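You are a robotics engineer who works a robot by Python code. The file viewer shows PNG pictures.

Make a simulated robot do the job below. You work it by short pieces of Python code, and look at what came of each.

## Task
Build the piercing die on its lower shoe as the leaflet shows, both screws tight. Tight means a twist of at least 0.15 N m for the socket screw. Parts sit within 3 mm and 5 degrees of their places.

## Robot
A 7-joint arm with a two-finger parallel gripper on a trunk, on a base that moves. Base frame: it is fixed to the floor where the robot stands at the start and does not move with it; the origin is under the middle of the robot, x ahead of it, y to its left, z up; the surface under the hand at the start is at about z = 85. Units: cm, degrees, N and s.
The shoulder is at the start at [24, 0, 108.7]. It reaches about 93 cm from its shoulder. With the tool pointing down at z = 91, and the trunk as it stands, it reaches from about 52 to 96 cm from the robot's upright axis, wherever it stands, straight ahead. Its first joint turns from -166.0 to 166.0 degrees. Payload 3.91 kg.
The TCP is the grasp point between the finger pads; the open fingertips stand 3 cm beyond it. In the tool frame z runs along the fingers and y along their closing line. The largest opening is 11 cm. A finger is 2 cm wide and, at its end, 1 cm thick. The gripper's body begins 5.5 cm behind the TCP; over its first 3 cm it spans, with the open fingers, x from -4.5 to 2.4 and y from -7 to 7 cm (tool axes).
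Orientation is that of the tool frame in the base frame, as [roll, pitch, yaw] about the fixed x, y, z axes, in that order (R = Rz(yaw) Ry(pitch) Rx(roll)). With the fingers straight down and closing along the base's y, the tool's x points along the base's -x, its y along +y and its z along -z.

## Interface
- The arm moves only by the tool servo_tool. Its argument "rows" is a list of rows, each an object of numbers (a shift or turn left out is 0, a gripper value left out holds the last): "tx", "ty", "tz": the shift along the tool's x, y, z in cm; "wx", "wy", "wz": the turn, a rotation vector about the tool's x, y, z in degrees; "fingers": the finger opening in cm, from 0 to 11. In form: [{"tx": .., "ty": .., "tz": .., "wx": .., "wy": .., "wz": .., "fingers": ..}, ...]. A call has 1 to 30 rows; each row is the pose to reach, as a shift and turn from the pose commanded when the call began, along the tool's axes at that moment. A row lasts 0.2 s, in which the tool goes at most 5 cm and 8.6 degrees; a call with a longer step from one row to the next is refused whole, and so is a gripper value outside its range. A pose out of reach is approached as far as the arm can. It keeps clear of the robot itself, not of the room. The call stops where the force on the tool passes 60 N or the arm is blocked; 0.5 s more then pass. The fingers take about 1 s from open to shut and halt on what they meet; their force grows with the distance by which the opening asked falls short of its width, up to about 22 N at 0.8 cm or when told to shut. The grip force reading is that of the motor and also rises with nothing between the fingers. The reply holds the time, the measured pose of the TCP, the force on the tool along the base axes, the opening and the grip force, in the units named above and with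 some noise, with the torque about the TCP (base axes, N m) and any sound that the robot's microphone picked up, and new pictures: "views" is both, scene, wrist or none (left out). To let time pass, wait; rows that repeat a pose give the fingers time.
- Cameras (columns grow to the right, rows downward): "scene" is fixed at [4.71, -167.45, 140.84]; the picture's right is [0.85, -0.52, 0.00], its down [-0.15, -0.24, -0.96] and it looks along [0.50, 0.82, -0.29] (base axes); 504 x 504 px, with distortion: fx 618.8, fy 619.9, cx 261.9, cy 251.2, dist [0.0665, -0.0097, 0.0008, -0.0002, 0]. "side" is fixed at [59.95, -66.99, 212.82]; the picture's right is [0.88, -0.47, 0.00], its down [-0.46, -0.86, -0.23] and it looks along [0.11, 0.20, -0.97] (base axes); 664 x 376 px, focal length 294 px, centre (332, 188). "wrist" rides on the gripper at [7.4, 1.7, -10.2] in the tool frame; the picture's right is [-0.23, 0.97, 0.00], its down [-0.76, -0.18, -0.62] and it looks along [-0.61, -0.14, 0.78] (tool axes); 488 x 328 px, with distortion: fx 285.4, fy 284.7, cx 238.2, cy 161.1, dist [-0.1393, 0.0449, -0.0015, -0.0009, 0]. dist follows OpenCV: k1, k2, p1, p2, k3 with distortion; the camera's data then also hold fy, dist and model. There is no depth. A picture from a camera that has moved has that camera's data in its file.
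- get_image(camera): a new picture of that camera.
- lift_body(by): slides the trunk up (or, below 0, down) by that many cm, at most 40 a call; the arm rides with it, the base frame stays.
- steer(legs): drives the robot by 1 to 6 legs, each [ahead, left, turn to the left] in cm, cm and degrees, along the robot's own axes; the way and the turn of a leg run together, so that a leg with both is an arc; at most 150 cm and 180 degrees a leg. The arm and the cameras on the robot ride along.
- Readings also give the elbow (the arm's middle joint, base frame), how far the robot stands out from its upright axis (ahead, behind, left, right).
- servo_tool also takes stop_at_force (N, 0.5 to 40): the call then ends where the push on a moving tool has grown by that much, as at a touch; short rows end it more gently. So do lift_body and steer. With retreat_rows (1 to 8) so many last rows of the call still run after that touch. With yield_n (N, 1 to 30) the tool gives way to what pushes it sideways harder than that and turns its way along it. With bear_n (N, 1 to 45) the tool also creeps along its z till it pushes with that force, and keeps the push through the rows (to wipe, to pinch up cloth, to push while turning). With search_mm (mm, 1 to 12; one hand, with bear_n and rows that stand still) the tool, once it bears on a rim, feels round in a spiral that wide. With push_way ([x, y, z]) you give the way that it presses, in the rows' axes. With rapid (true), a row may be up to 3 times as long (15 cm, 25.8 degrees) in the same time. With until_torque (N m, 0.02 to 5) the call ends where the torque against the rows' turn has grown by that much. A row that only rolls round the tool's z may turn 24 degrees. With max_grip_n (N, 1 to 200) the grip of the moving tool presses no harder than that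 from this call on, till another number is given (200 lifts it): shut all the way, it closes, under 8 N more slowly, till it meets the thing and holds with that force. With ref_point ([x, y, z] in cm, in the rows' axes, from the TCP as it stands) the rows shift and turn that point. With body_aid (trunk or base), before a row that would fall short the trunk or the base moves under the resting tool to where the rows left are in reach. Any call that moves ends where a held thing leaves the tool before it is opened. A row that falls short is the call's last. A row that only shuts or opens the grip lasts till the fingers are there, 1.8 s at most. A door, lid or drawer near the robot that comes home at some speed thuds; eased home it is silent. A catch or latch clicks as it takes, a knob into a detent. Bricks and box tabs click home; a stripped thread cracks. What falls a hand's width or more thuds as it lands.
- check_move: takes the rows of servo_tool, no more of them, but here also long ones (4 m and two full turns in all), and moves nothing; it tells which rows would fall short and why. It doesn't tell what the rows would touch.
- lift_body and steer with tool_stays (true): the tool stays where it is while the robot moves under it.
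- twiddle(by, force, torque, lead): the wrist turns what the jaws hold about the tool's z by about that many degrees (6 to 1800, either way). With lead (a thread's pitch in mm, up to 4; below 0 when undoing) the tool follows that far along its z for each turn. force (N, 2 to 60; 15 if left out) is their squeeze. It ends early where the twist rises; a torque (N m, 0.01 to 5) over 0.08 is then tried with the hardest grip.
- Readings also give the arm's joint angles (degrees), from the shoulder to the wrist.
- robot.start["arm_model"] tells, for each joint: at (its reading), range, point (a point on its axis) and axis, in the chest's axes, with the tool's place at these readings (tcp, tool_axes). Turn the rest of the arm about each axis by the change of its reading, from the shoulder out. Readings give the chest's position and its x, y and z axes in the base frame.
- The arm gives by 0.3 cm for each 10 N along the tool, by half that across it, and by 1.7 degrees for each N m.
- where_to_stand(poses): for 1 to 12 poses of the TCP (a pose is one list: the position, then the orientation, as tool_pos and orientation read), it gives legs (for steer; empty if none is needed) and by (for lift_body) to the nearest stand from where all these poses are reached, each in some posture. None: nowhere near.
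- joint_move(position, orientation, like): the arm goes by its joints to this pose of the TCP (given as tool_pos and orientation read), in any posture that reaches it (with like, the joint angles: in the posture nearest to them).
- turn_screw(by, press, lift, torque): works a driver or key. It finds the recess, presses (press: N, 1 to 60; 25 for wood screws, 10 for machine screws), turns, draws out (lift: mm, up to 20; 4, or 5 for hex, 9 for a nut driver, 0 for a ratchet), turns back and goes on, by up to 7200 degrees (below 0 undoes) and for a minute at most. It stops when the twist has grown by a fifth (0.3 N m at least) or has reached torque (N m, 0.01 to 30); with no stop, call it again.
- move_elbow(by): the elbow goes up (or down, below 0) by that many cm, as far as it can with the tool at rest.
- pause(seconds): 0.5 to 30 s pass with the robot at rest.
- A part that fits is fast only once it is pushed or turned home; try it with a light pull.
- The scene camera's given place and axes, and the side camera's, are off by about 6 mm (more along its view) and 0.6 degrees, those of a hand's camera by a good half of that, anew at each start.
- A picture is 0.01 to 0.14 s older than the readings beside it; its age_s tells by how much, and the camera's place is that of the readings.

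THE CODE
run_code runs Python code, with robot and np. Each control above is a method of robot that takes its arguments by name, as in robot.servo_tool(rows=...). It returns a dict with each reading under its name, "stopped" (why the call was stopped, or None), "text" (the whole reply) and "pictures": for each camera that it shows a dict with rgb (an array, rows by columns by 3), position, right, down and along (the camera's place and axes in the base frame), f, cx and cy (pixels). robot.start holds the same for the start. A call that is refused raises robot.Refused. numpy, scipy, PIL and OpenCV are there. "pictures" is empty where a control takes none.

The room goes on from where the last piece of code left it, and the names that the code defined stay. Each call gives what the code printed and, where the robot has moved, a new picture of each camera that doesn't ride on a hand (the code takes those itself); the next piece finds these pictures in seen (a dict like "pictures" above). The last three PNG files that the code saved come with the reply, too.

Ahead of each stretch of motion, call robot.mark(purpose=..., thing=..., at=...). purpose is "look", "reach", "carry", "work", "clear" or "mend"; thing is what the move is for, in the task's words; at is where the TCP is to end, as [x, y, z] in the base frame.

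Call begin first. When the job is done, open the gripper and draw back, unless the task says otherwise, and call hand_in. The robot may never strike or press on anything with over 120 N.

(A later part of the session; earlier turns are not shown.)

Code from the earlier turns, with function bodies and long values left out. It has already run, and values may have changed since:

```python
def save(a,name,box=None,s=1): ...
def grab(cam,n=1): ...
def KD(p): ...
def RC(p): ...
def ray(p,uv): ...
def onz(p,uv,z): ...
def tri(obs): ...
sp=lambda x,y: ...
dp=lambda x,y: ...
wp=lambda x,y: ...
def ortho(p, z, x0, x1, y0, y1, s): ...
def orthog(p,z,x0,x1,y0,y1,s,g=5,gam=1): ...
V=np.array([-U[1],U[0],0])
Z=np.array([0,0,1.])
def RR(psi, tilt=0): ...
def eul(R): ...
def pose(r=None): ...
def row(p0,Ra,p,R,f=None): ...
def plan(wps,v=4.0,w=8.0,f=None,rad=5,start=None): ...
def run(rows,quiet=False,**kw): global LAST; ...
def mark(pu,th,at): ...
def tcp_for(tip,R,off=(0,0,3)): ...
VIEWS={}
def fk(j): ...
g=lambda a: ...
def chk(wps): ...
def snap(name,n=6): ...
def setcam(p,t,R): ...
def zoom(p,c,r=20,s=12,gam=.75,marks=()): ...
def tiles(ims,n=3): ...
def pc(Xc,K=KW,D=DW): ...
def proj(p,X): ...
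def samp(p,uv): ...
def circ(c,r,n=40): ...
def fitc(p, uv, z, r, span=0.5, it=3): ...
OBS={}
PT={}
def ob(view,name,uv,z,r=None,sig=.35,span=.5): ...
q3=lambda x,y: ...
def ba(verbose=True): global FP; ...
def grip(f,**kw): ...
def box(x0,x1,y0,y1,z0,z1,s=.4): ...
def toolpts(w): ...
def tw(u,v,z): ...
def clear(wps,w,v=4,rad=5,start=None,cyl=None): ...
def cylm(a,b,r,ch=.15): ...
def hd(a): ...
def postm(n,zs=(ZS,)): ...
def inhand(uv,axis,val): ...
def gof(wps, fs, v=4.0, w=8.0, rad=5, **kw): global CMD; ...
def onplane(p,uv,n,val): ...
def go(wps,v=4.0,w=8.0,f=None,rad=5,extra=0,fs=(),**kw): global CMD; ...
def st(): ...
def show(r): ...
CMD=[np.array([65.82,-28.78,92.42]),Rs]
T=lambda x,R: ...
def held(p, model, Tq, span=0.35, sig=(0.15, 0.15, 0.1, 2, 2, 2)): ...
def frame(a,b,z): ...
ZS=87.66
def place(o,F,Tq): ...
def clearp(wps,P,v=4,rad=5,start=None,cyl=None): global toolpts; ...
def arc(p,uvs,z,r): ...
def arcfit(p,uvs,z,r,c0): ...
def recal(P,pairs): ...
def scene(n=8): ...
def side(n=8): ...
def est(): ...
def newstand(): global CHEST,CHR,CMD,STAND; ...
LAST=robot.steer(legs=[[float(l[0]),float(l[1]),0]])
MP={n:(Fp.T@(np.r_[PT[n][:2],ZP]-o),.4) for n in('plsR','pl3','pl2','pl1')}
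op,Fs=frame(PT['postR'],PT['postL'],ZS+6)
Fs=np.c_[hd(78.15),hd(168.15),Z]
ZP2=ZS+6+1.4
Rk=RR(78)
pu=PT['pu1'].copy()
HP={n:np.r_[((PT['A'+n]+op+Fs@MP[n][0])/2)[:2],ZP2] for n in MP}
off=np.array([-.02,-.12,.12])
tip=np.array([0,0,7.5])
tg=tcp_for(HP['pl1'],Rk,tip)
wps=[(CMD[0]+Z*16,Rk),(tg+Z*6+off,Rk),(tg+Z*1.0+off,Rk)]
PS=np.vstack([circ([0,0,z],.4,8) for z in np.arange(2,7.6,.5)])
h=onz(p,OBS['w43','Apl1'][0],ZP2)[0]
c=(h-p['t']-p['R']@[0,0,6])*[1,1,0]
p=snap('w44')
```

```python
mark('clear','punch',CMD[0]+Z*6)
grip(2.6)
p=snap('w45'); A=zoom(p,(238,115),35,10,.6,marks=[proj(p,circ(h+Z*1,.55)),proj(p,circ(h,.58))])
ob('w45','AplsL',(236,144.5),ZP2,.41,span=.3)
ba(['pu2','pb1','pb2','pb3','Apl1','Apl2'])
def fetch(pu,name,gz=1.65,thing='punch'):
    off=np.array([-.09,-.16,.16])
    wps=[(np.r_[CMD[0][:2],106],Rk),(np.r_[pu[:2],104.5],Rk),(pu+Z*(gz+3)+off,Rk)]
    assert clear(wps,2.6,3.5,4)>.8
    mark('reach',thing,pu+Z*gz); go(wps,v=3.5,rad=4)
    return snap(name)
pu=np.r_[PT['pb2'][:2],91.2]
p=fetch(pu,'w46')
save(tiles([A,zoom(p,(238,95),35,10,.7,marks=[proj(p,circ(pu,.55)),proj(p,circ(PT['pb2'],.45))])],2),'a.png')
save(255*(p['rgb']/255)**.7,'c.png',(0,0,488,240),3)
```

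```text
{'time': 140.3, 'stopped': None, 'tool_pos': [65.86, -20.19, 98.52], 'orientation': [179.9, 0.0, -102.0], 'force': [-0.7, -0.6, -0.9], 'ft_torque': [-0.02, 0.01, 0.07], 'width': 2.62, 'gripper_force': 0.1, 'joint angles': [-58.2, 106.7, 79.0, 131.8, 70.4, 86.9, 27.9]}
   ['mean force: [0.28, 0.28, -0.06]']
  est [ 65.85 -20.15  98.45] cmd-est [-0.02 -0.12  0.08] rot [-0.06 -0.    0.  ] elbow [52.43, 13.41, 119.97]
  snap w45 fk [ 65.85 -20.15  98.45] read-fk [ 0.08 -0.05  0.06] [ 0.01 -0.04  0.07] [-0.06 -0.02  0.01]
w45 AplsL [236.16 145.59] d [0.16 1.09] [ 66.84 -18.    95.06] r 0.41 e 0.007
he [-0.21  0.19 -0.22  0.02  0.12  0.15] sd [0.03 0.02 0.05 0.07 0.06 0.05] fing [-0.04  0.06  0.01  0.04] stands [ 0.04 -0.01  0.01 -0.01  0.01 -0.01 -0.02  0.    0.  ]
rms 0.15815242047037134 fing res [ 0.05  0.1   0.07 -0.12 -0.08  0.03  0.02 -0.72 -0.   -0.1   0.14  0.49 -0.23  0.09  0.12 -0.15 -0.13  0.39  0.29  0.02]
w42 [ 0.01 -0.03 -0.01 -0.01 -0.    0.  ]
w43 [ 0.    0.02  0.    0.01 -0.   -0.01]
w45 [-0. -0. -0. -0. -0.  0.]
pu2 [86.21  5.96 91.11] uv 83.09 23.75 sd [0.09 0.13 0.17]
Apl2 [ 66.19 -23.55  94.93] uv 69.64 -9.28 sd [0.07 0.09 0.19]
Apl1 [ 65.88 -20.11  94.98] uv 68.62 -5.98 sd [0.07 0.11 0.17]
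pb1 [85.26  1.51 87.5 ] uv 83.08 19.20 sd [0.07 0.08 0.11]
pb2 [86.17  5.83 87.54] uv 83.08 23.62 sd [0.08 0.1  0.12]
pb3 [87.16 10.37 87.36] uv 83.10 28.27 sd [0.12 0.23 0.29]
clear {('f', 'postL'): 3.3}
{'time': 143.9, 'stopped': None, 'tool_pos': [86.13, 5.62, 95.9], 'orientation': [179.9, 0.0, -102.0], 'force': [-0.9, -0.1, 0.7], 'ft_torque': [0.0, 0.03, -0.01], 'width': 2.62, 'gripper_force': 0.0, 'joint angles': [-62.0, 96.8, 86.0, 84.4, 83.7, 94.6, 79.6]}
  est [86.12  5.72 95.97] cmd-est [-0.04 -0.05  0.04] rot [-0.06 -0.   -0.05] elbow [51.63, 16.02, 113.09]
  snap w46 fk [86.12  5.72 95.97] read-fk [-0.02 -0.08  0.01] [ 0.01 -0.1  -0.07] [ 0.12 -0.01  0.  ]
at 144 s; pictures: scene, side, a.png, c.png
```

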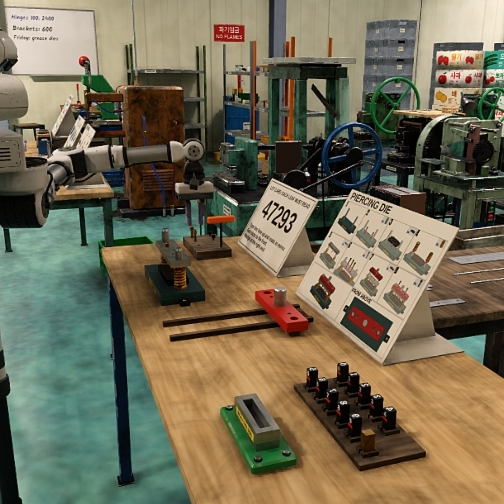

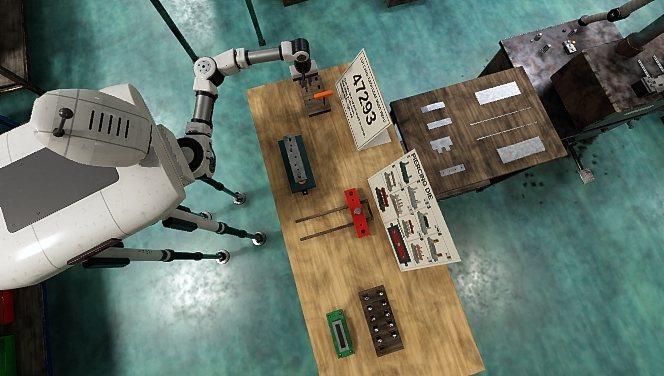

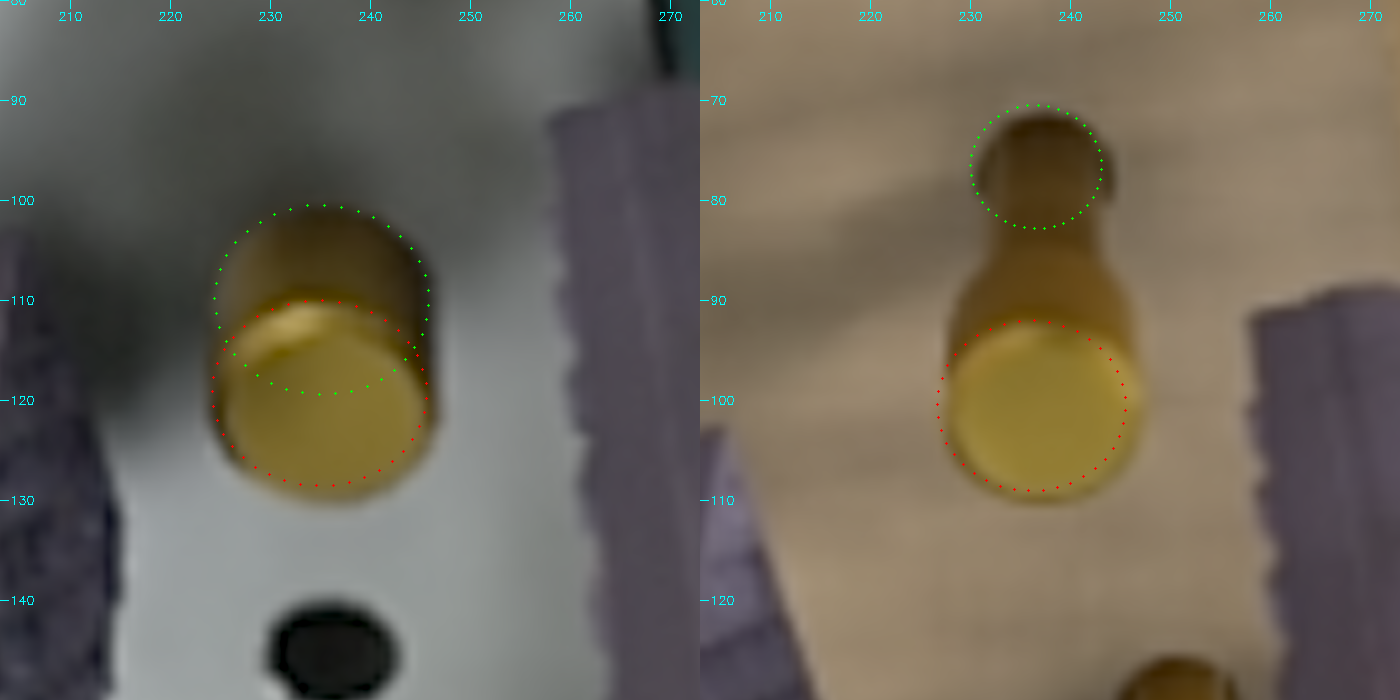

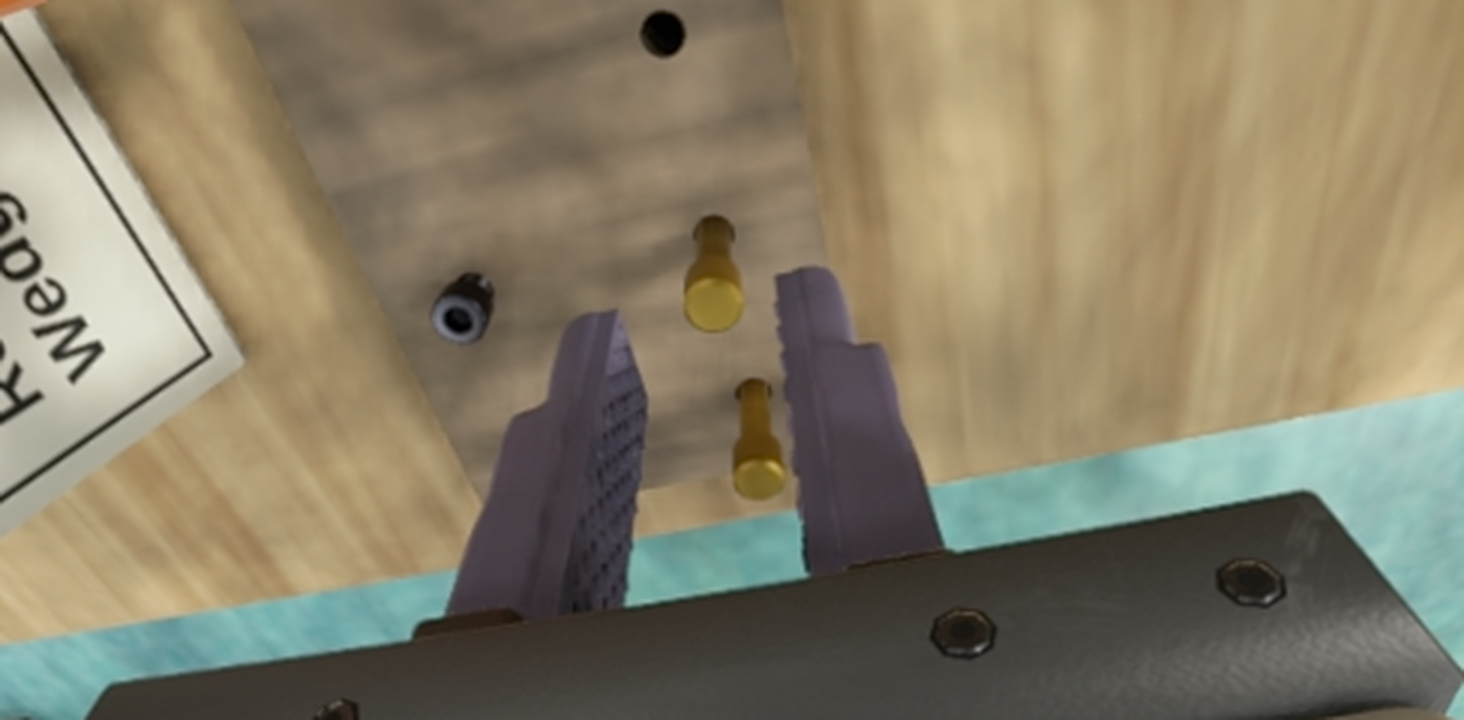

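```python
ob('w46','pb1',q3(663,34),87.5,.45,span=.3); ob('w46','pb2',(237.6,77.5),87.5); ob('w46','pb3',q3(753,392),87.5); ob('w46','pu2',(237.4,101.7),91.2); ob('w46','pu3',q3(759,480),91.2); ob('w46','sc1',q3(460,320),89.2); ob('w0','sc1',wp(1226,652),89.2)
ba(['pu2','pu3','pb1','pb2','pb3','sc1'])
def take(p,pu,hole,n1,n2,gz=1.5):
    off=(CMD[0]-p['t'])*[1,1,0]+[-.02,-.04,.1]
    go([(pu+Z*gz+off,Rk)],v=1.4); grip(0); a=snap(n1)
    assert LAST['width']>.9
    off=np.array([-.04,-.11,.2]); tg=tcp_for(hole,Rk,[0,0,gz+6])
    wps=[(np.r_[CMD[0][:2],108.5],Rk),(tg+Z*6+off,Rk),(tg+Z*1.3+off,Rk)]
    assert clearp(wps,PS,3.2,4)>.8
    mark('carry','punch',hole+Z*3.3); go(wps,v=3.2,rad=4); p=snap(n2)
    save(tiles([zoom(q,(238,105),42,8,.7,marks=[proj(q,circ(hole,.41)),proj(q,np.vstack([circ(q['t']+q['R']@[0,0,z],r_) for z,r_ in((gz,.5),(gz+4.7,.39),(gz+6,.28))]))]) for q in(a,p)],2),'a.png')
    return p
p=take(VIEWS['w46'],np.r_[PT['pb2'][:2],91.2],HP['pl2'],'w47','w48')
ob('w48','Apl2',proj(p,HP['pl2'])[0],ZP2,.41,span=.3); ob('w48','Apl3',proj(p,HP['pl3'])[0],ZP2,.41,span=.35)
h=onz(p,OBS['w48','Apl2'][0],ZP2)[0]; c=(h-p['t']-p['R']@[0,0,6])*[1,1,0]; print(c)
```

```text
w46 pb1 [220.51  11.02] d [0.01 0.18] [85.24  1.56 87.5 ] r 0.46 e 0.004
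he [-0.21  0.18 -0.22  0.02  0.11  0.16] sd [0.03 0.02 0.05 0.07 0.06 0.05] fing [-0.04  0.06  0.01  0.04] stands [ 0.04 -0.01  0.01 -0.02  0.01 -0.01 -0.02  0.    0.  ]
rms 0.15729937471620978 fing res [ 0.04  0.09  0.06 -0.12 -0.08  0.04  0.02 -0.71  0.   -0.11  0.14  0.49 -0.22  0.09  0.13 -0.15 -0.12  0.39  0.3   0.03]
w43 [-0.    0.02  0.    0.01 -0.   -0.01]
w45 [ 0.  0.  0.  0. -0. -0.]
w46 [ 0.03 -0.02  0.01 -0.01 -0.01 -0.  ]
pu2 [86.16  5.92 91.17] uv 83.04 23.70 sd [0.08 0.1  0.15]
pb1 [85.26  1.54 87.48] uv 83.07 19.23 sd [0.06 0.07 0.1 ]
pb2 [86.16  5.88 87.5 ] uv 83.05 23.67 sd [0.07 0.08 0.11]
pb3 [87.08 10.24 87.52] uv 83.04 28.12 sd [0.09 0.17 0.24]
pu3 [87.16 10.52 90.83] uv 83.07 28.41 sd [0.11 0.21 0.27]
sc1 [92.24  4.87 88.54] uv 89.21 23.94 sd [0.22 0.14 0.38]
{'time': 145.0, 'stopped': None, 'tool_pos': [86.09, 5.84, 92.68], 'orientation': [179.9, -0.1, -102.0], 'force': [0.5, -0.7, 0.1], 'ft_torque': [0.02, 0.01, -0.01], 'width': 2.62, 'gripper_force': 0.1, 'joint angles': [-62.2, 94.4, 88.3, 85.2, 85.8, 92.1, 79.5]}
  est [86.12  5.82 92.65] cmd-est [-0.03 -0.01  0.15] rot [-0.01 -0.06  0.05] elbow [51.61, 15.93, 111.62]
{'time': 146.2, 'stopped': None, 'tool_pos': [86.08, 5.84, 92.69], 'orientation': [179.9, -0.1, -102.0], 'force': [-1.2, 0.1, -0.4], 'ft_torque': [-0.03, 0.03, 0.0], 'width': 1.1, 'gripper_force': 13.7, 'joint angles': [-62.2, 94.4, 88.3, 85.2, 85.8, 92.1, 79.4]}
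   ['mean force: [0.3, 0.21, -0.03]']
  est [86.11  5.82 92.66] cmd-est [-0.03 -0.01  0.14] rot [-0.01 -0.06 -0.02] elbow [51.61, 15.93, 111.62]
  snap w47 fk [86.11  5.82 92.66] read-fk [ 0.04 -0.14 -0.03] [-0.03  0.02  0.03] [ 0.05 -0.08  0.03]
clear {('part', 'postL'): 3.58}
{'time': 150.5, 'stopped': None, 'tool_pos': [66.21, -23.68, 104.03], 'orientation': [179.9, -0.1, -102.0], 'force': [-0.5, 0.6, -0.8], 'ft_torque': [0.0, -0.02, -0.03], 'width': 1.09, 'gripper_force': 13.5, 'joint angles': [-51.9, 108.8, 72.2, 126.4, 64.4, 92.4, 24.5]}
  est [ 66.16 -23.63 103.93] cmd-est [-0.02 -0.09  0.13] rot [ 0.03 -0.07 -0.03] elbow [55.34, 10.59, 121.62]
  snap w48 fk [ 66.16 -23.63 103.93] read-fk [-0.04 -0.05 -0.02] [ 0.05 -0.05  0.1 ] [ 0.01 -0.02  0.09]
w48 Apl2 [235.87  73.42] d [-0.45  0.11] [ 66.22 -23.62  95.06] r 0.40 e 0.007
w48 Apl3 [238.94  21.98] d [-0.4   0.08] [ 64.56 -26.66  95.06] r 0.41 e 0.004
[ 0.06  0.01 -0.  ]
at 150 s; pictures: scene, side, a.png
```

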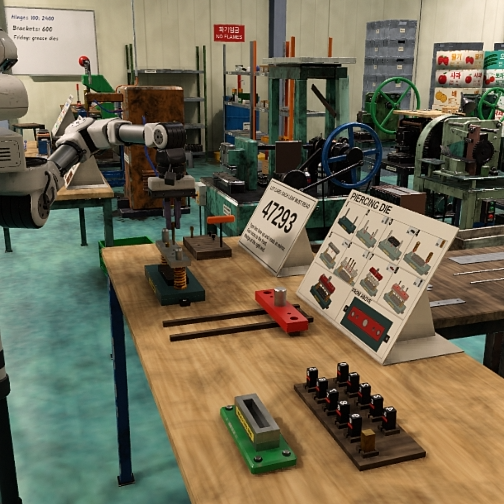

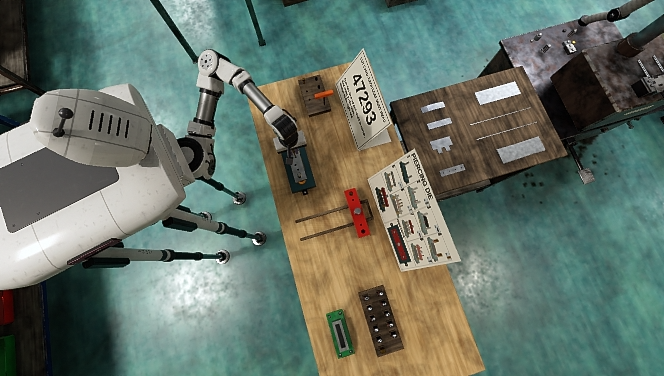

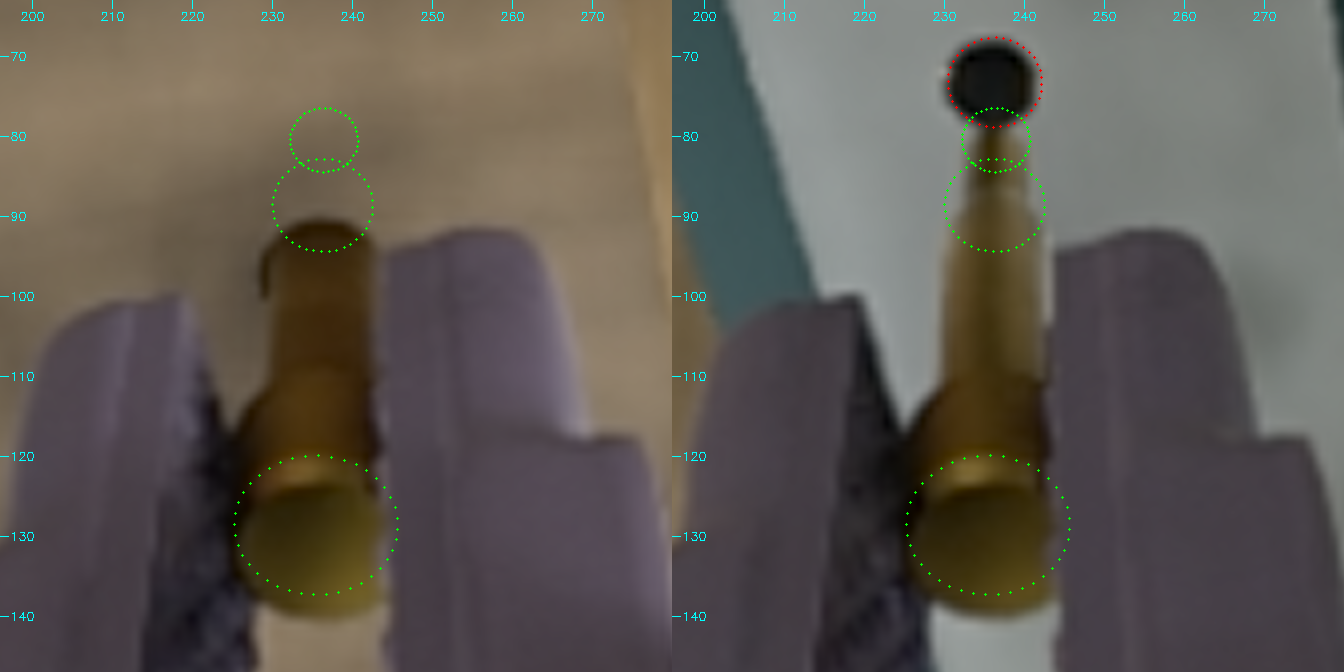

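```python
c=c+.075*Rk[:,0]; d=p['t'][2]-ZP2-3.15
go([(CMD[0]+c-Z*.6,Rk),(CMD[0]+c-Z*d,Rk)],v=.4,rad=.2,stop_at_force=6)
p=snap('w49'); print(p['t']-h)
A=zoom(p,(238,115),35,10,.6,marks=[proj(p,circ(h,.41))])
if p['t'][2]-ZP2<3.7:
    mark('clear','punch',CMD[0]+Z*6); grip(2.6)
    p=snap('w50'); A=zoom(p,(238,115),35,10,.6,marks=[proj(p,circ(h+Z*1.1,.55)),proj(p,circ(h,.58))])
    pu=np.r_[PT['pb3'][:2],91.2]
    p=fetch(pu,'w51')
    save(tiles([A,zoom(p,(238,95),35,10,.7,marks=[proj(p,circ(pu,.55)),proj(p,circ(PT['pb3'],.45))])],2),'a.png')
    save(255*(p['rgb']/255)**.7,'c.png',(0,0,488,240),3)
else: save(A,'a.png')
```

```text
{'time': 153.9, 'stopped': None, 'tool_pos': [66.3, -23.66, 98.26], 'orientation': [179.9, -0.1, -101.9], 'force': [-0.5, -0.9, 0.2], 'ft_torque': [0.01, 0.02, 0.02], 'width': 1.09, 'gripper_force': 13.5, 'joint angles': [-51.3, 105.5, 79.7, 129.9, 71.5, 87.7, 22.9]}
  est [ 66.21 -23.68  98.19] cmd-est [-0.02 -0.11  0.15] rot [ 0.07 -0.09 -0.05] elbow [55.97, 11.06, 118.87]
  snap w49 fk [ 66.21 -23.68  98.19] read-fk [ 0.02 -0.12  0.01] [0.09 0.02 0.07] [ 0.14 -0.12 -0.02]
[-0.01 -0.06  3.13]
{'time': 154.9, 'stopped': None, 'tool_pos': [66.3, -23.67, 98.26], 'orientation': [179.9, -0.1, -101.9], 'force': [-0.1, 0.4, -0.4], 'ft_torque': [0.0, -0.01, 0.0], 'width': 2.57, 'gripper_force': 0.1, 'joint angles': [-51.3, 105.5, 79.7, 129.9, 71.6, 87.7, 22.9]}
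   ['mean force: [-0.09, -0.34, 0.18]']
  est [ 66.23 -23.68  98.19] cmd-est [-0.04 -0.11  0.15] rot [ 0.06 -0.03 -0.05] elbow [55.97, 11.06, 118.87]
  snap w50 fk [ 66.23 -23.68  98.19] read-fk [ 0.01 -0.12  0.01] [0.07 0.01 0.07] [ 0.14 -0.06 -0.02]
clear {}
{'time': 159.0, 'stopped': None, 'tool_pos': [87.11, 10.01, 95.88], 'orientation': [179.9, -0.1, -102.0], 'force': [-1.1, -0.8, 0.4], 'ft_torque': [-0.02, -0.02, 0.02], 'width': 2.57, 'gripper_force': 0.0, 'joint angles': [-62.2, 97.3, 87.5, 77.6, 83.4, 94.1, 86.7]}
  est [87.04 10.09 95.86] cmd-est [-0.05 -0.01  0.15] rot [ 0.01 -0.11 -0.05] elbow [51.35, 16.06, 113.44]
  snap w51 fk [87.04 10.09 95.86] read-fk [ 0.03 -0.03 -0.01] [ 0.07 -0.08  0.02] [ 0.04 -0.08 -0.01]
at 159 s; pictures: scene, side, a.png, c.png
```

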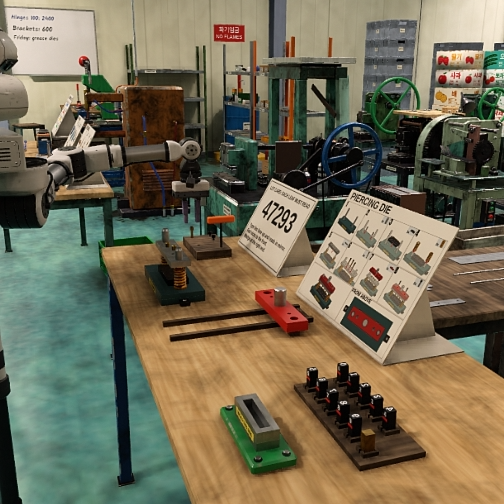

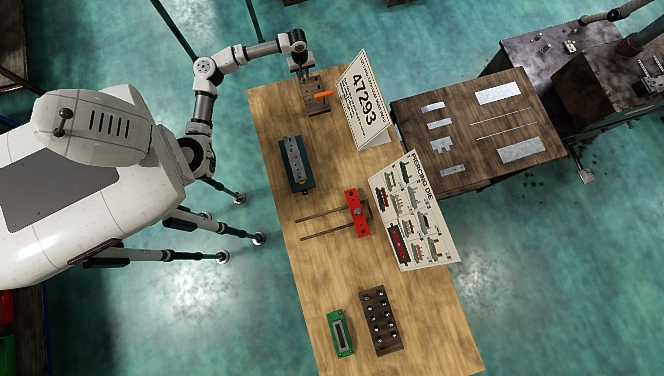

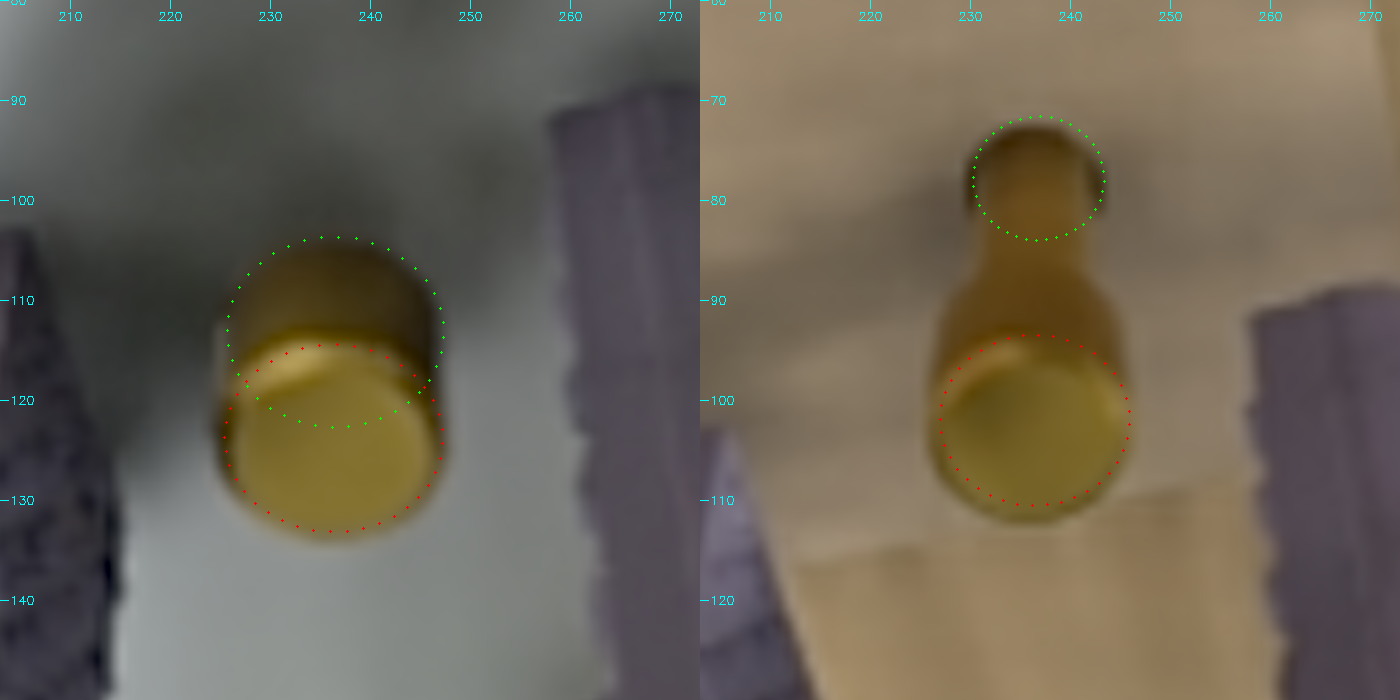

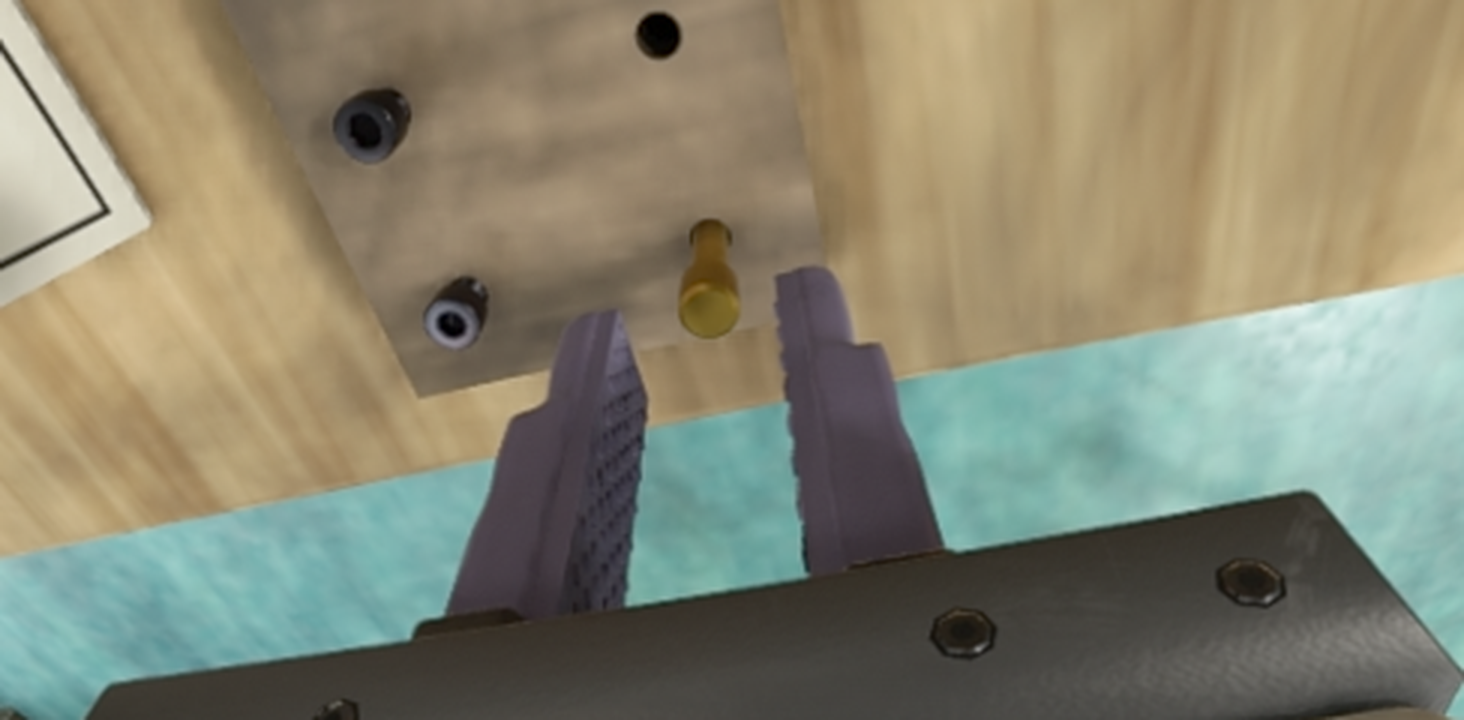

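```python
ob('w51','pb2',q3(658,35),87.5,.45,span=.3); ob('w51','pb3',(236.4,78.6),87.5); ob('w51','pu3',(236.1,103.6),91.2); ob('w51','sc1',q3(365,131),89.2); ob('w51','sc2',q3(450,324),89.2); ob('w0','sc2',wp(1313,650),89.2,sig=1)
ob('w18','sc1',(4.3,225),89.2); ob('w18','sc2',(14.3,235.3),89.2)
ba(['pu3','pb3','sc1','sc2'])
p=take(VIEWS['w51'],np.r_[PT['pb3'][:2],91.2]+[0,.04,0],HP['pl3'],'w52','w53')
ob('w53','Apl3',proj(p,HP['pl3'])[0],ZP2,.41,span=.3); ob('w53','AplsR',proj(p,HP['plsR'])[0],ZP2,.41,span=.35)
h=onz(p,OBS['w53','Apl3'][0],ZP2)[0]; c=(h-p['t']-p['R']@[0,0,6])*[1,1,0]; print(c)
```

```text
w51 pb2 [219.    11.54] d [0.17 0.37] [86.22  5.89 87.5 ] r 0.46 e 0.004
he [-0.2   0.19 -0.22  0.04  0.12  0.14] sd [0.03 0.02 0.05 0.07 0.06 0.04] fing [-0.04  0.06  0.01  0.04] stands [ 0.03 -0.01  0.01 -0.01  0.01 -0.01 -0.02  0.   -0.  ]
rms 0.17536784298594396 fing res [ 0.05  0.12  0.07 -0.12 -0.09  0.02  0.02 -0.74 -0.   -0.09  0.15  0.49 -0.23  0.08  0.12 -0.14 -0.13  0.39  0.29  0.02]
w46 [ 0.04 -0.03  0.01 -0.   -0.01 -0.  ]
w48 [-0.02  0.01  0.    0.    0.01 -0.  ]
w51 [-0.03  0.01 -0.03  0.    0.01  0.  ]
pb3 [87.09 10.29 87.47] uv 83.05 28.17 sd [0.07 0.1  0.16]
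pu3 [87.14 10.45 90.91] uv 83.06 28.34 sd [0.08 0.12 0.18]
sc1 [92.01  4.69 89.01] uv 89.02 23.72 sd [0.08 0.07 0.1 ]
sc2 [93.    9.05 89.02] uv 89.08 28.19 sd [0.09 0.08 0.11]
{'time': 160.2, 'stopped': None, 'tool_pos': [87.23, 10.4, 92.62], 'orientation': [179.9, -0.1, -102.0], 'force': [0.0, 0.4, 0.6], 'ft_torque': [-0.02, -0.01, 0.01], 'width': 2.57, 'gripper_force': 0.0, 'joint angles': [-62.3, 95.0, 89.4, 77.9, 85.3, 91.6, 86.8]}
  est [87.2  10.39 92.67] cmd-est [-0.13 -0.13  0.13] rot [-0.01 -0.01 -0.05] elbow [51.58, 16.23, 111.71]
{'time': 161.4, 'stopped': None, 'tool_pos': [87.29, 10.33, 92.61], 'orientation': [179.9, -0.1, -102.0], 'force': [-0.3, -1.0, 0.8], 'ft_torque': [0.0, -0.03, -0.01], 'width': 1.08, 'gripper_force': 13.6, 'joint angles': [-62.3, 95.0, 89.4, 77.9, 85.2, 91.7, 86.8]}
   ['mean force: [0.18, 0.21, 0.29]']
  est [87.2  10.35 92.67] cmd-est [-0.13 -0.08  0.13] rot [ 0.04 -0.09 -0.05] elbow [51.6, 16.54, 111.88]
  snap w52 fk [87.2  10.35 92.67] read-fk [-0.13 -0.16  0.09] [ 0.09 -0.02 -0.06] [ 0.   -0.19 -0.02]
clear {('part', 'postL'): 3.45, ('part', 'postR'): 3.79}
{'time': 166.2, 'stopped': None, 'tool_pos': [64.67, -26.63, 104.09], 'orientation': [179.9, -0.1, -102.0], 'force': [-0.2, 0.3, -0.8], 'ft_torque': [0.02, 0.0, 0.02], 'width': 1.08, 'gripper_force': 13.6, 'joint angles': [-47.0, 108.7, 71.7, 127.3, 64.2, 92.5, 18.7]}
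  est [ 64.63 -26.59 103.96] cmd-est [-0.13 -0.18  0.1 ] rot [-0.02 -0.03  0.02] elbow [57.54, 9.0, 121.31]
  snap w53 fk [ 64.63 -26.59 103.96] read-fk [ 0.16 -0.16  0.07] [ 0.04 -0.04  0.13] [-0.01  0.01  0.09]
w53 Apl3 [237.16  70.91] d [-0.12 -0.42] [ 64.53 -26.69  95.06] r 0.40 e 0.005
w53 AplsR [221.61  40.8 ] d [-0.37 -0.45] [ 64.57 -29.01  95.06] r 0.41 e 0.004
[-0.09 -0.1  -0.  ]
at 166 s; pictures: scene, side, a.png
```

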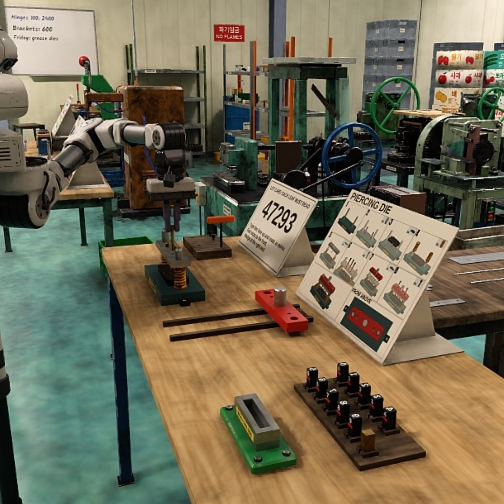

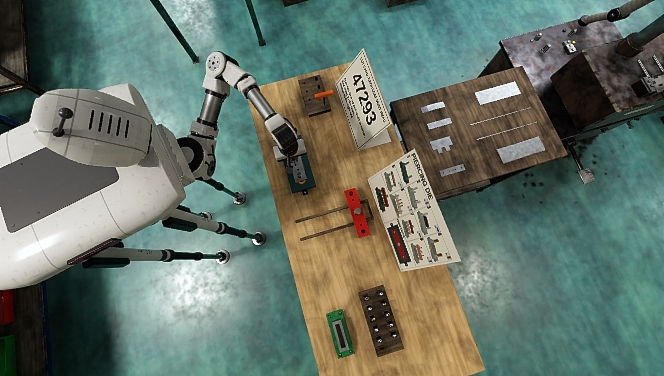

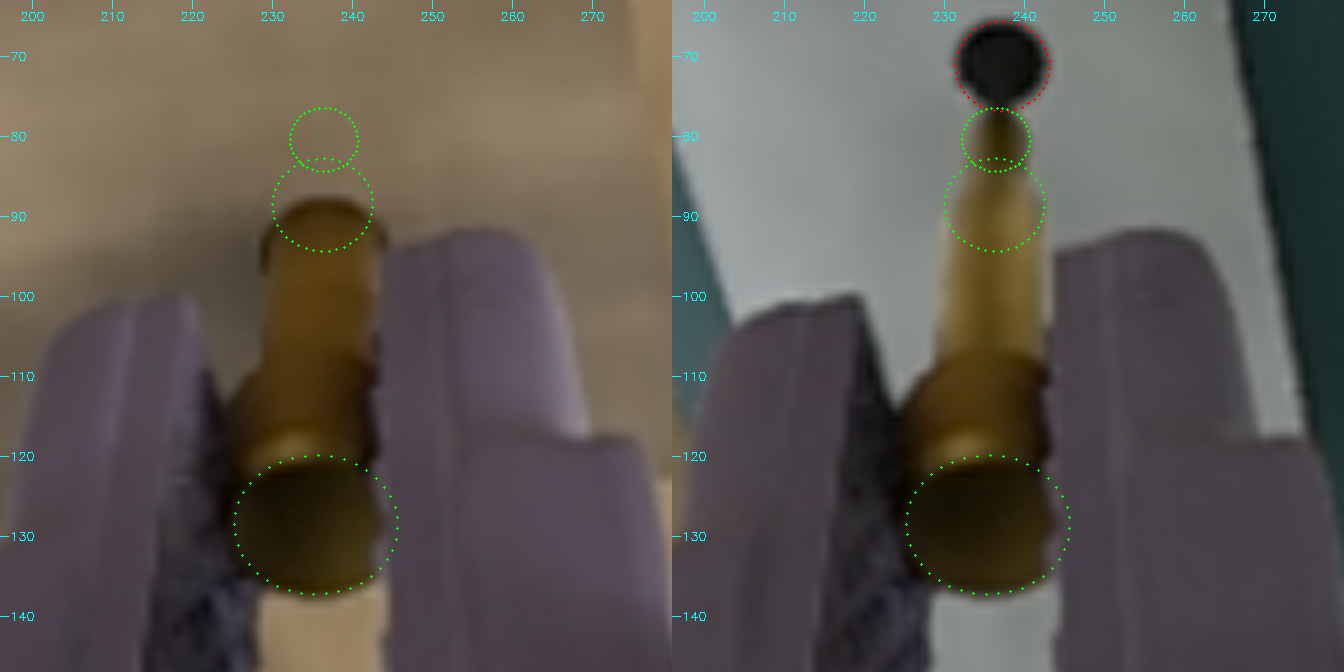

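```python
d=p['t'][2]-ZP2-3.15
go([(CMD[0]+c-Z*.6,Rk),(CMD[0]+c-Z*d,Rk)],v=.4,rad=.2,stop_at_force=6)
p=snap('w54'); print(p['t']-h)
A=zoom(p,(238,115),35,10,.6,marks=[proj(p,circ(h,.41))])
if p['t'][2]-ZP2<3.7:
    mark('clear','punch',CMD[0]+Z*6); grip(2.6,max_grip_n=200)
    p=snap('w55'); A=zoom(p,(238,130),70,5,.6,marks=[proj(p,circ(h+Z*1.1,.55)),proj(p,circ(h,.58))])
    us=tw(88.22,-38.28,88.25); off=np.array([-.05,-.1,.1])
    wps=[(np.r_[CMD[0][:2],106],Rk),(us+Z*15+V*1,Rk),(us+Z*8.5-V*1+off,Rk)]
    chk(wps+[(us+Z*1.1,Rk)]); assert clear(wps,7,3.5,4)>.8
    mark('reach','upper shoe',us+Z*1.15); go(wps,v=3.5,rad=4,fs=[(.25,7.2)])
    p=snap('w56'); s=scene(12)
    save(tiles([A,zoom(s,(175,262),35,10,.6)],2),'a.png')
    save(255*(p['rgb']/255)**.8,'c.png',(0,0,488,240),3)
else: save(A,'a.png')
```

```text
{'time': 169.9, 'stopped': None, 'tool_pos': [64.47, -26.73, 98.08], 'orientation': [-179.9, 0.1, -102.0], 'force': [2.0, 3.5, 2.3], 'ft_torque': [0.09, -0.05, 0.0], 'width': 1.08, 'gripper_force': 13.8, 'joint angles': [-46.3, 105.7, 79.4, 131.2, 71.5, 87.6, 16.6]}
  est [ 64.45 -26.72  98.09] cmd-est [-0.04 -0.15  0.23] rot [-0.15  0.16 -0.01] elbow [58.19, 8.85, 119.32]
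  snap w54 fk [ 64.45 -26.72  98.09] read-fk [ 0.02 -0.07  0.17] [ 0.02 -0.01 -0.01] [ 0.08 -0.    0.03]
[-0.09 -0.03  3.03]
{'time': 170.6, 'stopped': None, 'tool_pos': [64.25, -26.83, 98.18], 'orientation': [-180.0, 0.1, -102.0], 'force': [0.2, -0.6, 0.1], 'ft_torque': [0.01, 0.02, 0.01], 'width': 2.6, 'gripper_force': 0.2, 'joint angles': [-46.2, 105.7, 79.4, 131.2, 71.5, 87.6, 16.5]}
   ['mean force: [1.0, 2.0, 0.37]']
  est [ 64.34 -26.8   98.13] cmd-est [ 0.06 -0.07  0.19] rot [-0.16  0.13 -0.01] elbow [58.15, 8.85, 119.21]
  snap w55 fk [ 64.34 -26.8   98.13] read-fk [ 0.06 -0.11  0.18] [-0.09 -0.03  0.05] [ 0.01 -0.02 -0.02]
every row is in reach
clear {('f', 'postR'): 3.95}
{'time': 174.1, 'stopped': None, 'tool_pos': [78.03, -56.86, 96.81], 'orientation': [-180.0, 0.3, -102.0], 'force': [-0.2, -0.9, -0.1], 'ft_torque': [-0.06, -0.02, -0.02], 'width': 7.17, 'gripper_force': 0.1, 'joint angles': [9.2, 102.2, 94.5, 68.4, 77.1, 90.6, 25.3]}
  est [ 78.04 -56.85  96.67] cmd-est [ 0.04 -0.01  0.18] rot [-0.26  0.04 -0.07] elbow [66.26, -22.91, 116.22]
  snap w56 fk [ 78.04 -56.85  96.67] read-fk [-0.01 -0.06  0.03] [-0.01 -0.01  0.14] [ 0.02 -0.    0.07]
at 174 s; pictures: scene, side, a.png, c.png
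```

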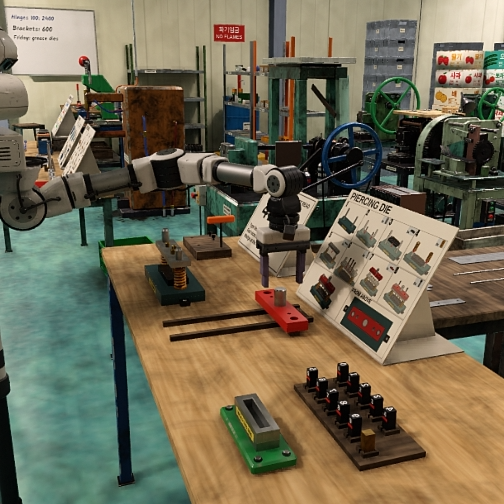

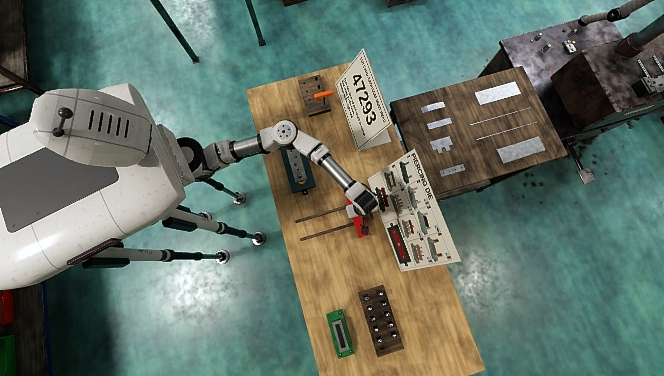

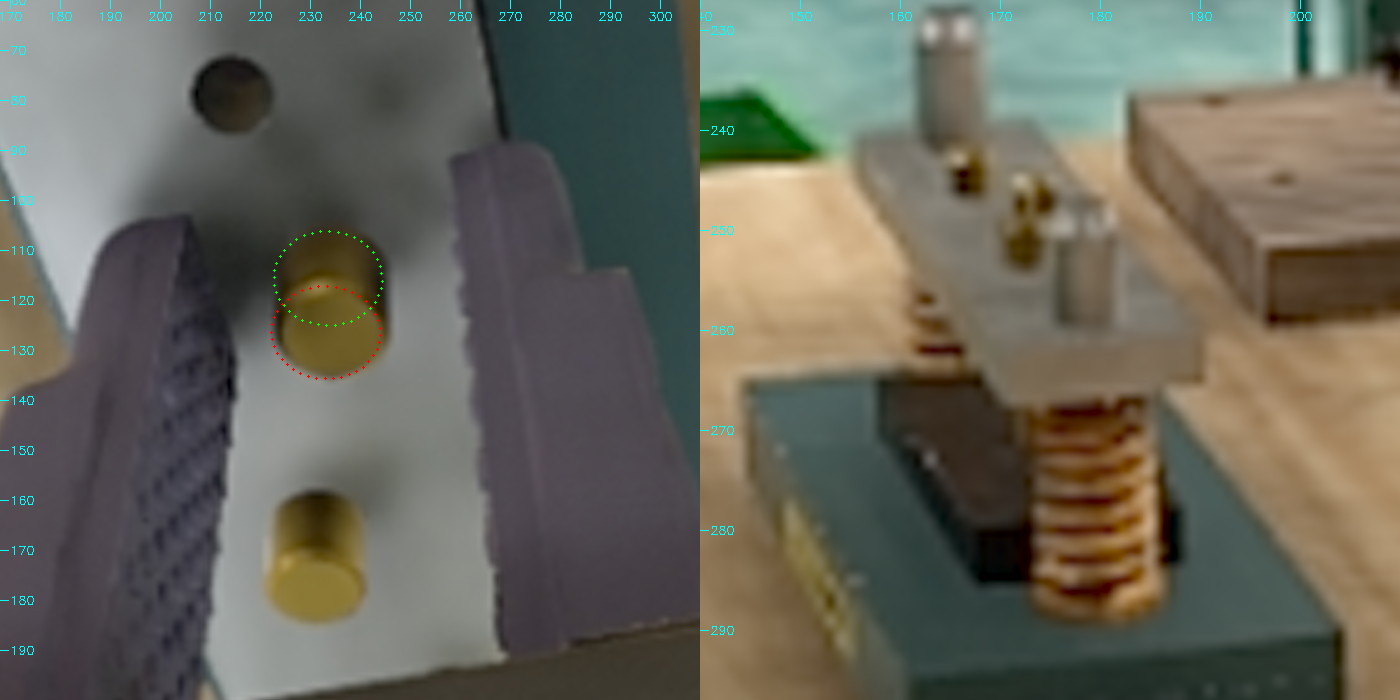

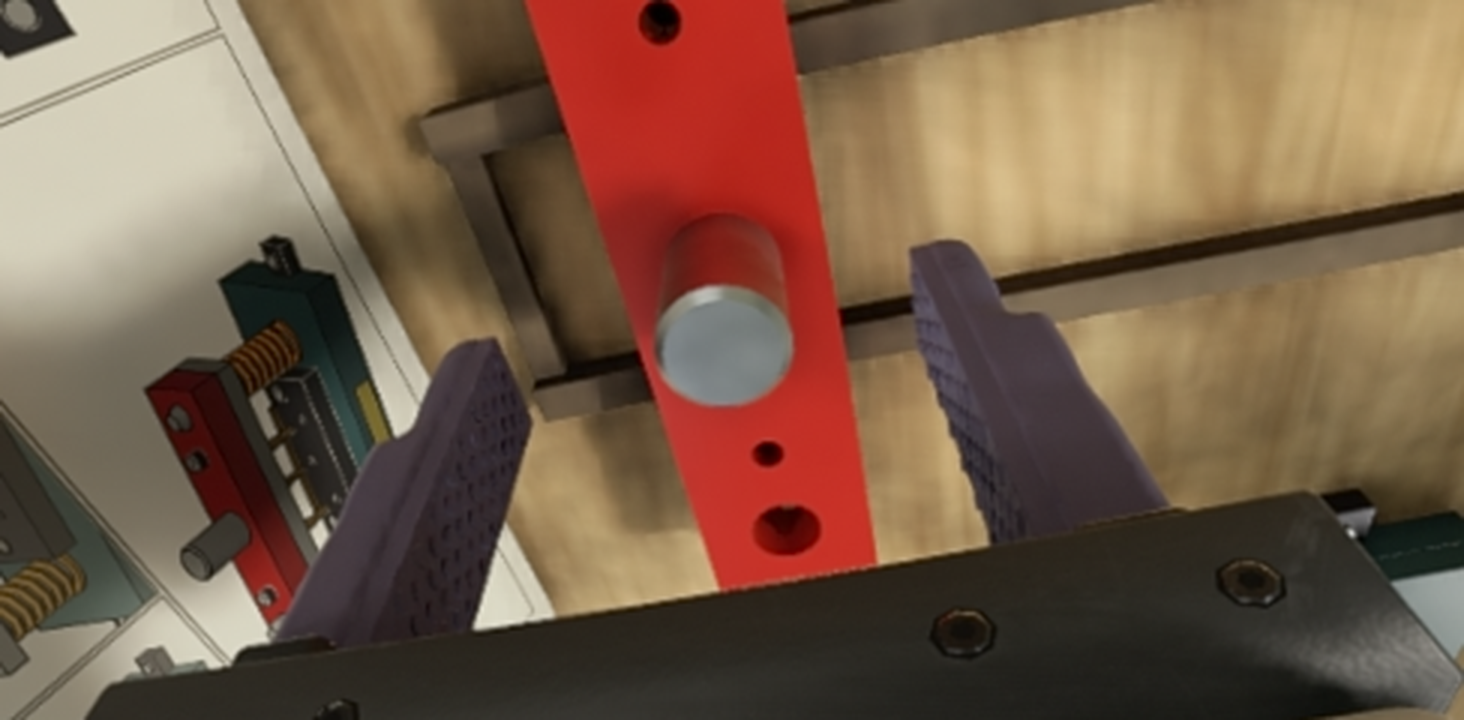

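```python
p=VIEWS['w56']; ZU=88.23
ob('w56','ussR',q3(660,22),ZU,.42,span=.3); ob('w56','ussL',q3(768,454),ZU,.42,span=.3); ob('w56','usL',q3(787,530),ZU,1.0,span=.2)
ba(['usL','usR','ussL','ussR','AplsR','Apl1','Apl2','Apl3'])
save(np.rot90(zoom(p,(80,150),75,7,.7),-1),'a.png')
o,Fu=frame(PT['usR'],PT['usL'],ZU-2.2); print(o,np.degrees(np.arctan2(Fu[1,0],Fu[0,0])))
print({n:Fu.T@(PT[n]-o) for n in('usL','usR','ussL','ussR')})
print(onplane(p,[fitc(p,q3(724,352),92.3,1.15,.15)[0]],Fu[:,0],o@Fu[:,0]),fitc(p,q3(724,352),92.3,1.15,.15))
off=np.array([-.02,-.08,.15]); Ru=RR(np.degrees(np.arctan2(Fu[1,0],Fu[0,0])),-.15)
go([(o+Z*5+off,Ru),(o+Z*3.3+off,Ru)],v=1.8,rad=1.5)
grip(0)
p=snap('w57'); save(255*(p['rgb']/255)**.8,'c.png',(0,0,488,240),3)
```

```text
w56 ussR [219.48   7.23] d [-0.02  0.4 ] [ 77.11 -61.21  88.23] r 0.43 e 0.004
w56 ussL [255.52 150.91] d [0.02 0.08] [ 79.41 -50.27  88.23] r 0.43 e 0.004
w56 usL [261.81 176.51] d [-0.02  0.34] [ 80.   -47.42  88.23] r 1.01 e 0.006
he [-0.2   0.19 -0.22  0.06  0.12  0.13] sd [0.03 0.02 0.05 0.07 0.05 0.04] fing [-0.04  0.06  0.01  0.04] stands [ 0.03 -0.01  0.01 -0.01  0.01 -0.01 -0.01 -0.01  0.  ]
rms 0.17345241369263825 fing res [ 0.05  0.14  0.09 -0.1  -0.09 -0.01  0.02 -0.78 -0.   -0.07  0.15  0.49 -0.23  0.07  0.12 -0.13 -0.12  0.38  0.3   0.01]
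w51 [-0.03  0.01 -0.03  0.01  0.01  0.  ]
w53 [-0.01  0.01  0.    0.    0.   -0.  ]
w56 [ 0.05 -0.02  0.02 -0.   -0.01 -0.01]
usR [ 76.53 -64.11  88.29] uv 88.19 -46.80 sd [0.09 0.07 0.09]
ussR [ 77.13 -61.26  88.29] uv 88.19 -43.88 sd [0.07 0.07 0.08]
usL [ 80.05 -47.46  88.28] uv 88.17 -29.78 sd [0.07 0.06 0.08]
ussL [ 79.46 -50.3   88.26] uv 88.18 -32.68 sd [0.07 0.06 0.07]
AplsR [ 64.59 -28.94  94.75] uv 69.19 -14.88 sd [0.08 0.08 0.33]
Apl3 [ 64.55 -26.61  94.84] uv 68.67 -12.61 sd [0.07 0.1  0.31]
Apl2 [ 66.22 -23.55  94.87] uv 69.67 -9.27 sd [0.07 0.08 0.16]
Apl1 [ 65.91 -20.1   94.94] uv 68.65 -5.96 sd [0.07 0.1  0.15]
[ 78.29 -55.79  86.03] 78.07974838293897
{'usL': array([8.51, 0.  , 2.25]), 'usR': array([-8.51,  0.  ,  2.26]), 'ussL': array([ 5.61, -0.01,  2.23]), 'ussR': array([-5.59, -0.  ,  2.26])}
[[ 78.26 -55.78  92.34]] (array([240.96, 118.29]), array([ 78.27, -55.76,  92.3 ]), np.float64(1.2233093047486945), np.float64(0.019019159435526678))
{'time': 175.8, 'stopped': None, 'tool_pos': [78.27, -55.87, 89.41], 'orientation': [-180.0, 0.2, -101.9], 'force': [0.8, 0.0, 0.2], 'ft_torque': [-0.01, 0.0, 0.0], 'width': 7.17, 'gripper_force': 0.0, 'joint angles': [7.1, 96.9, 98.1, 72.1, 81.0, 84.6, 24.1]}
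  est [ 78.26 -55.81  89.25] cmd-est [ 0.01 -0.06  0.23] rot [-0.3   0.08 -0.08] elbow [67.29, -21.74, 112.88]
{'time': 177.0, 'stopped': None, 'tool_pos': [78.28, -55.88, 89.39], 'orientation': [180.0, 0.0, -101.9], 'force': [-0.9, 0.8, 0.1], 'ft_torque': [-0.09, -0.14, 0.06], 'width': 4.99, 'gripper_force': 22.2, 'joint angles': [7.1, 96.9, 98.0, 72.2, 80.9, 84.5, 24.2]}
   ['mean force: [0.32, 0.14, -0.13]']
  est [ 78.21 -55.87  89.27] cmd-est [0.06 0.   0.21] rot [-0.1   0.01  0.05] elbow [67.26, -21.46, 112.75]
  snap w57 fk [ 78.21 -55.87  89.27] read-fk [-0.08  0.04 -0.06] [ 0.07 -0.01  0.12] [0.06 0.08 0.11]
at 177 s; pictures: scene, side, a.png, c.png
```

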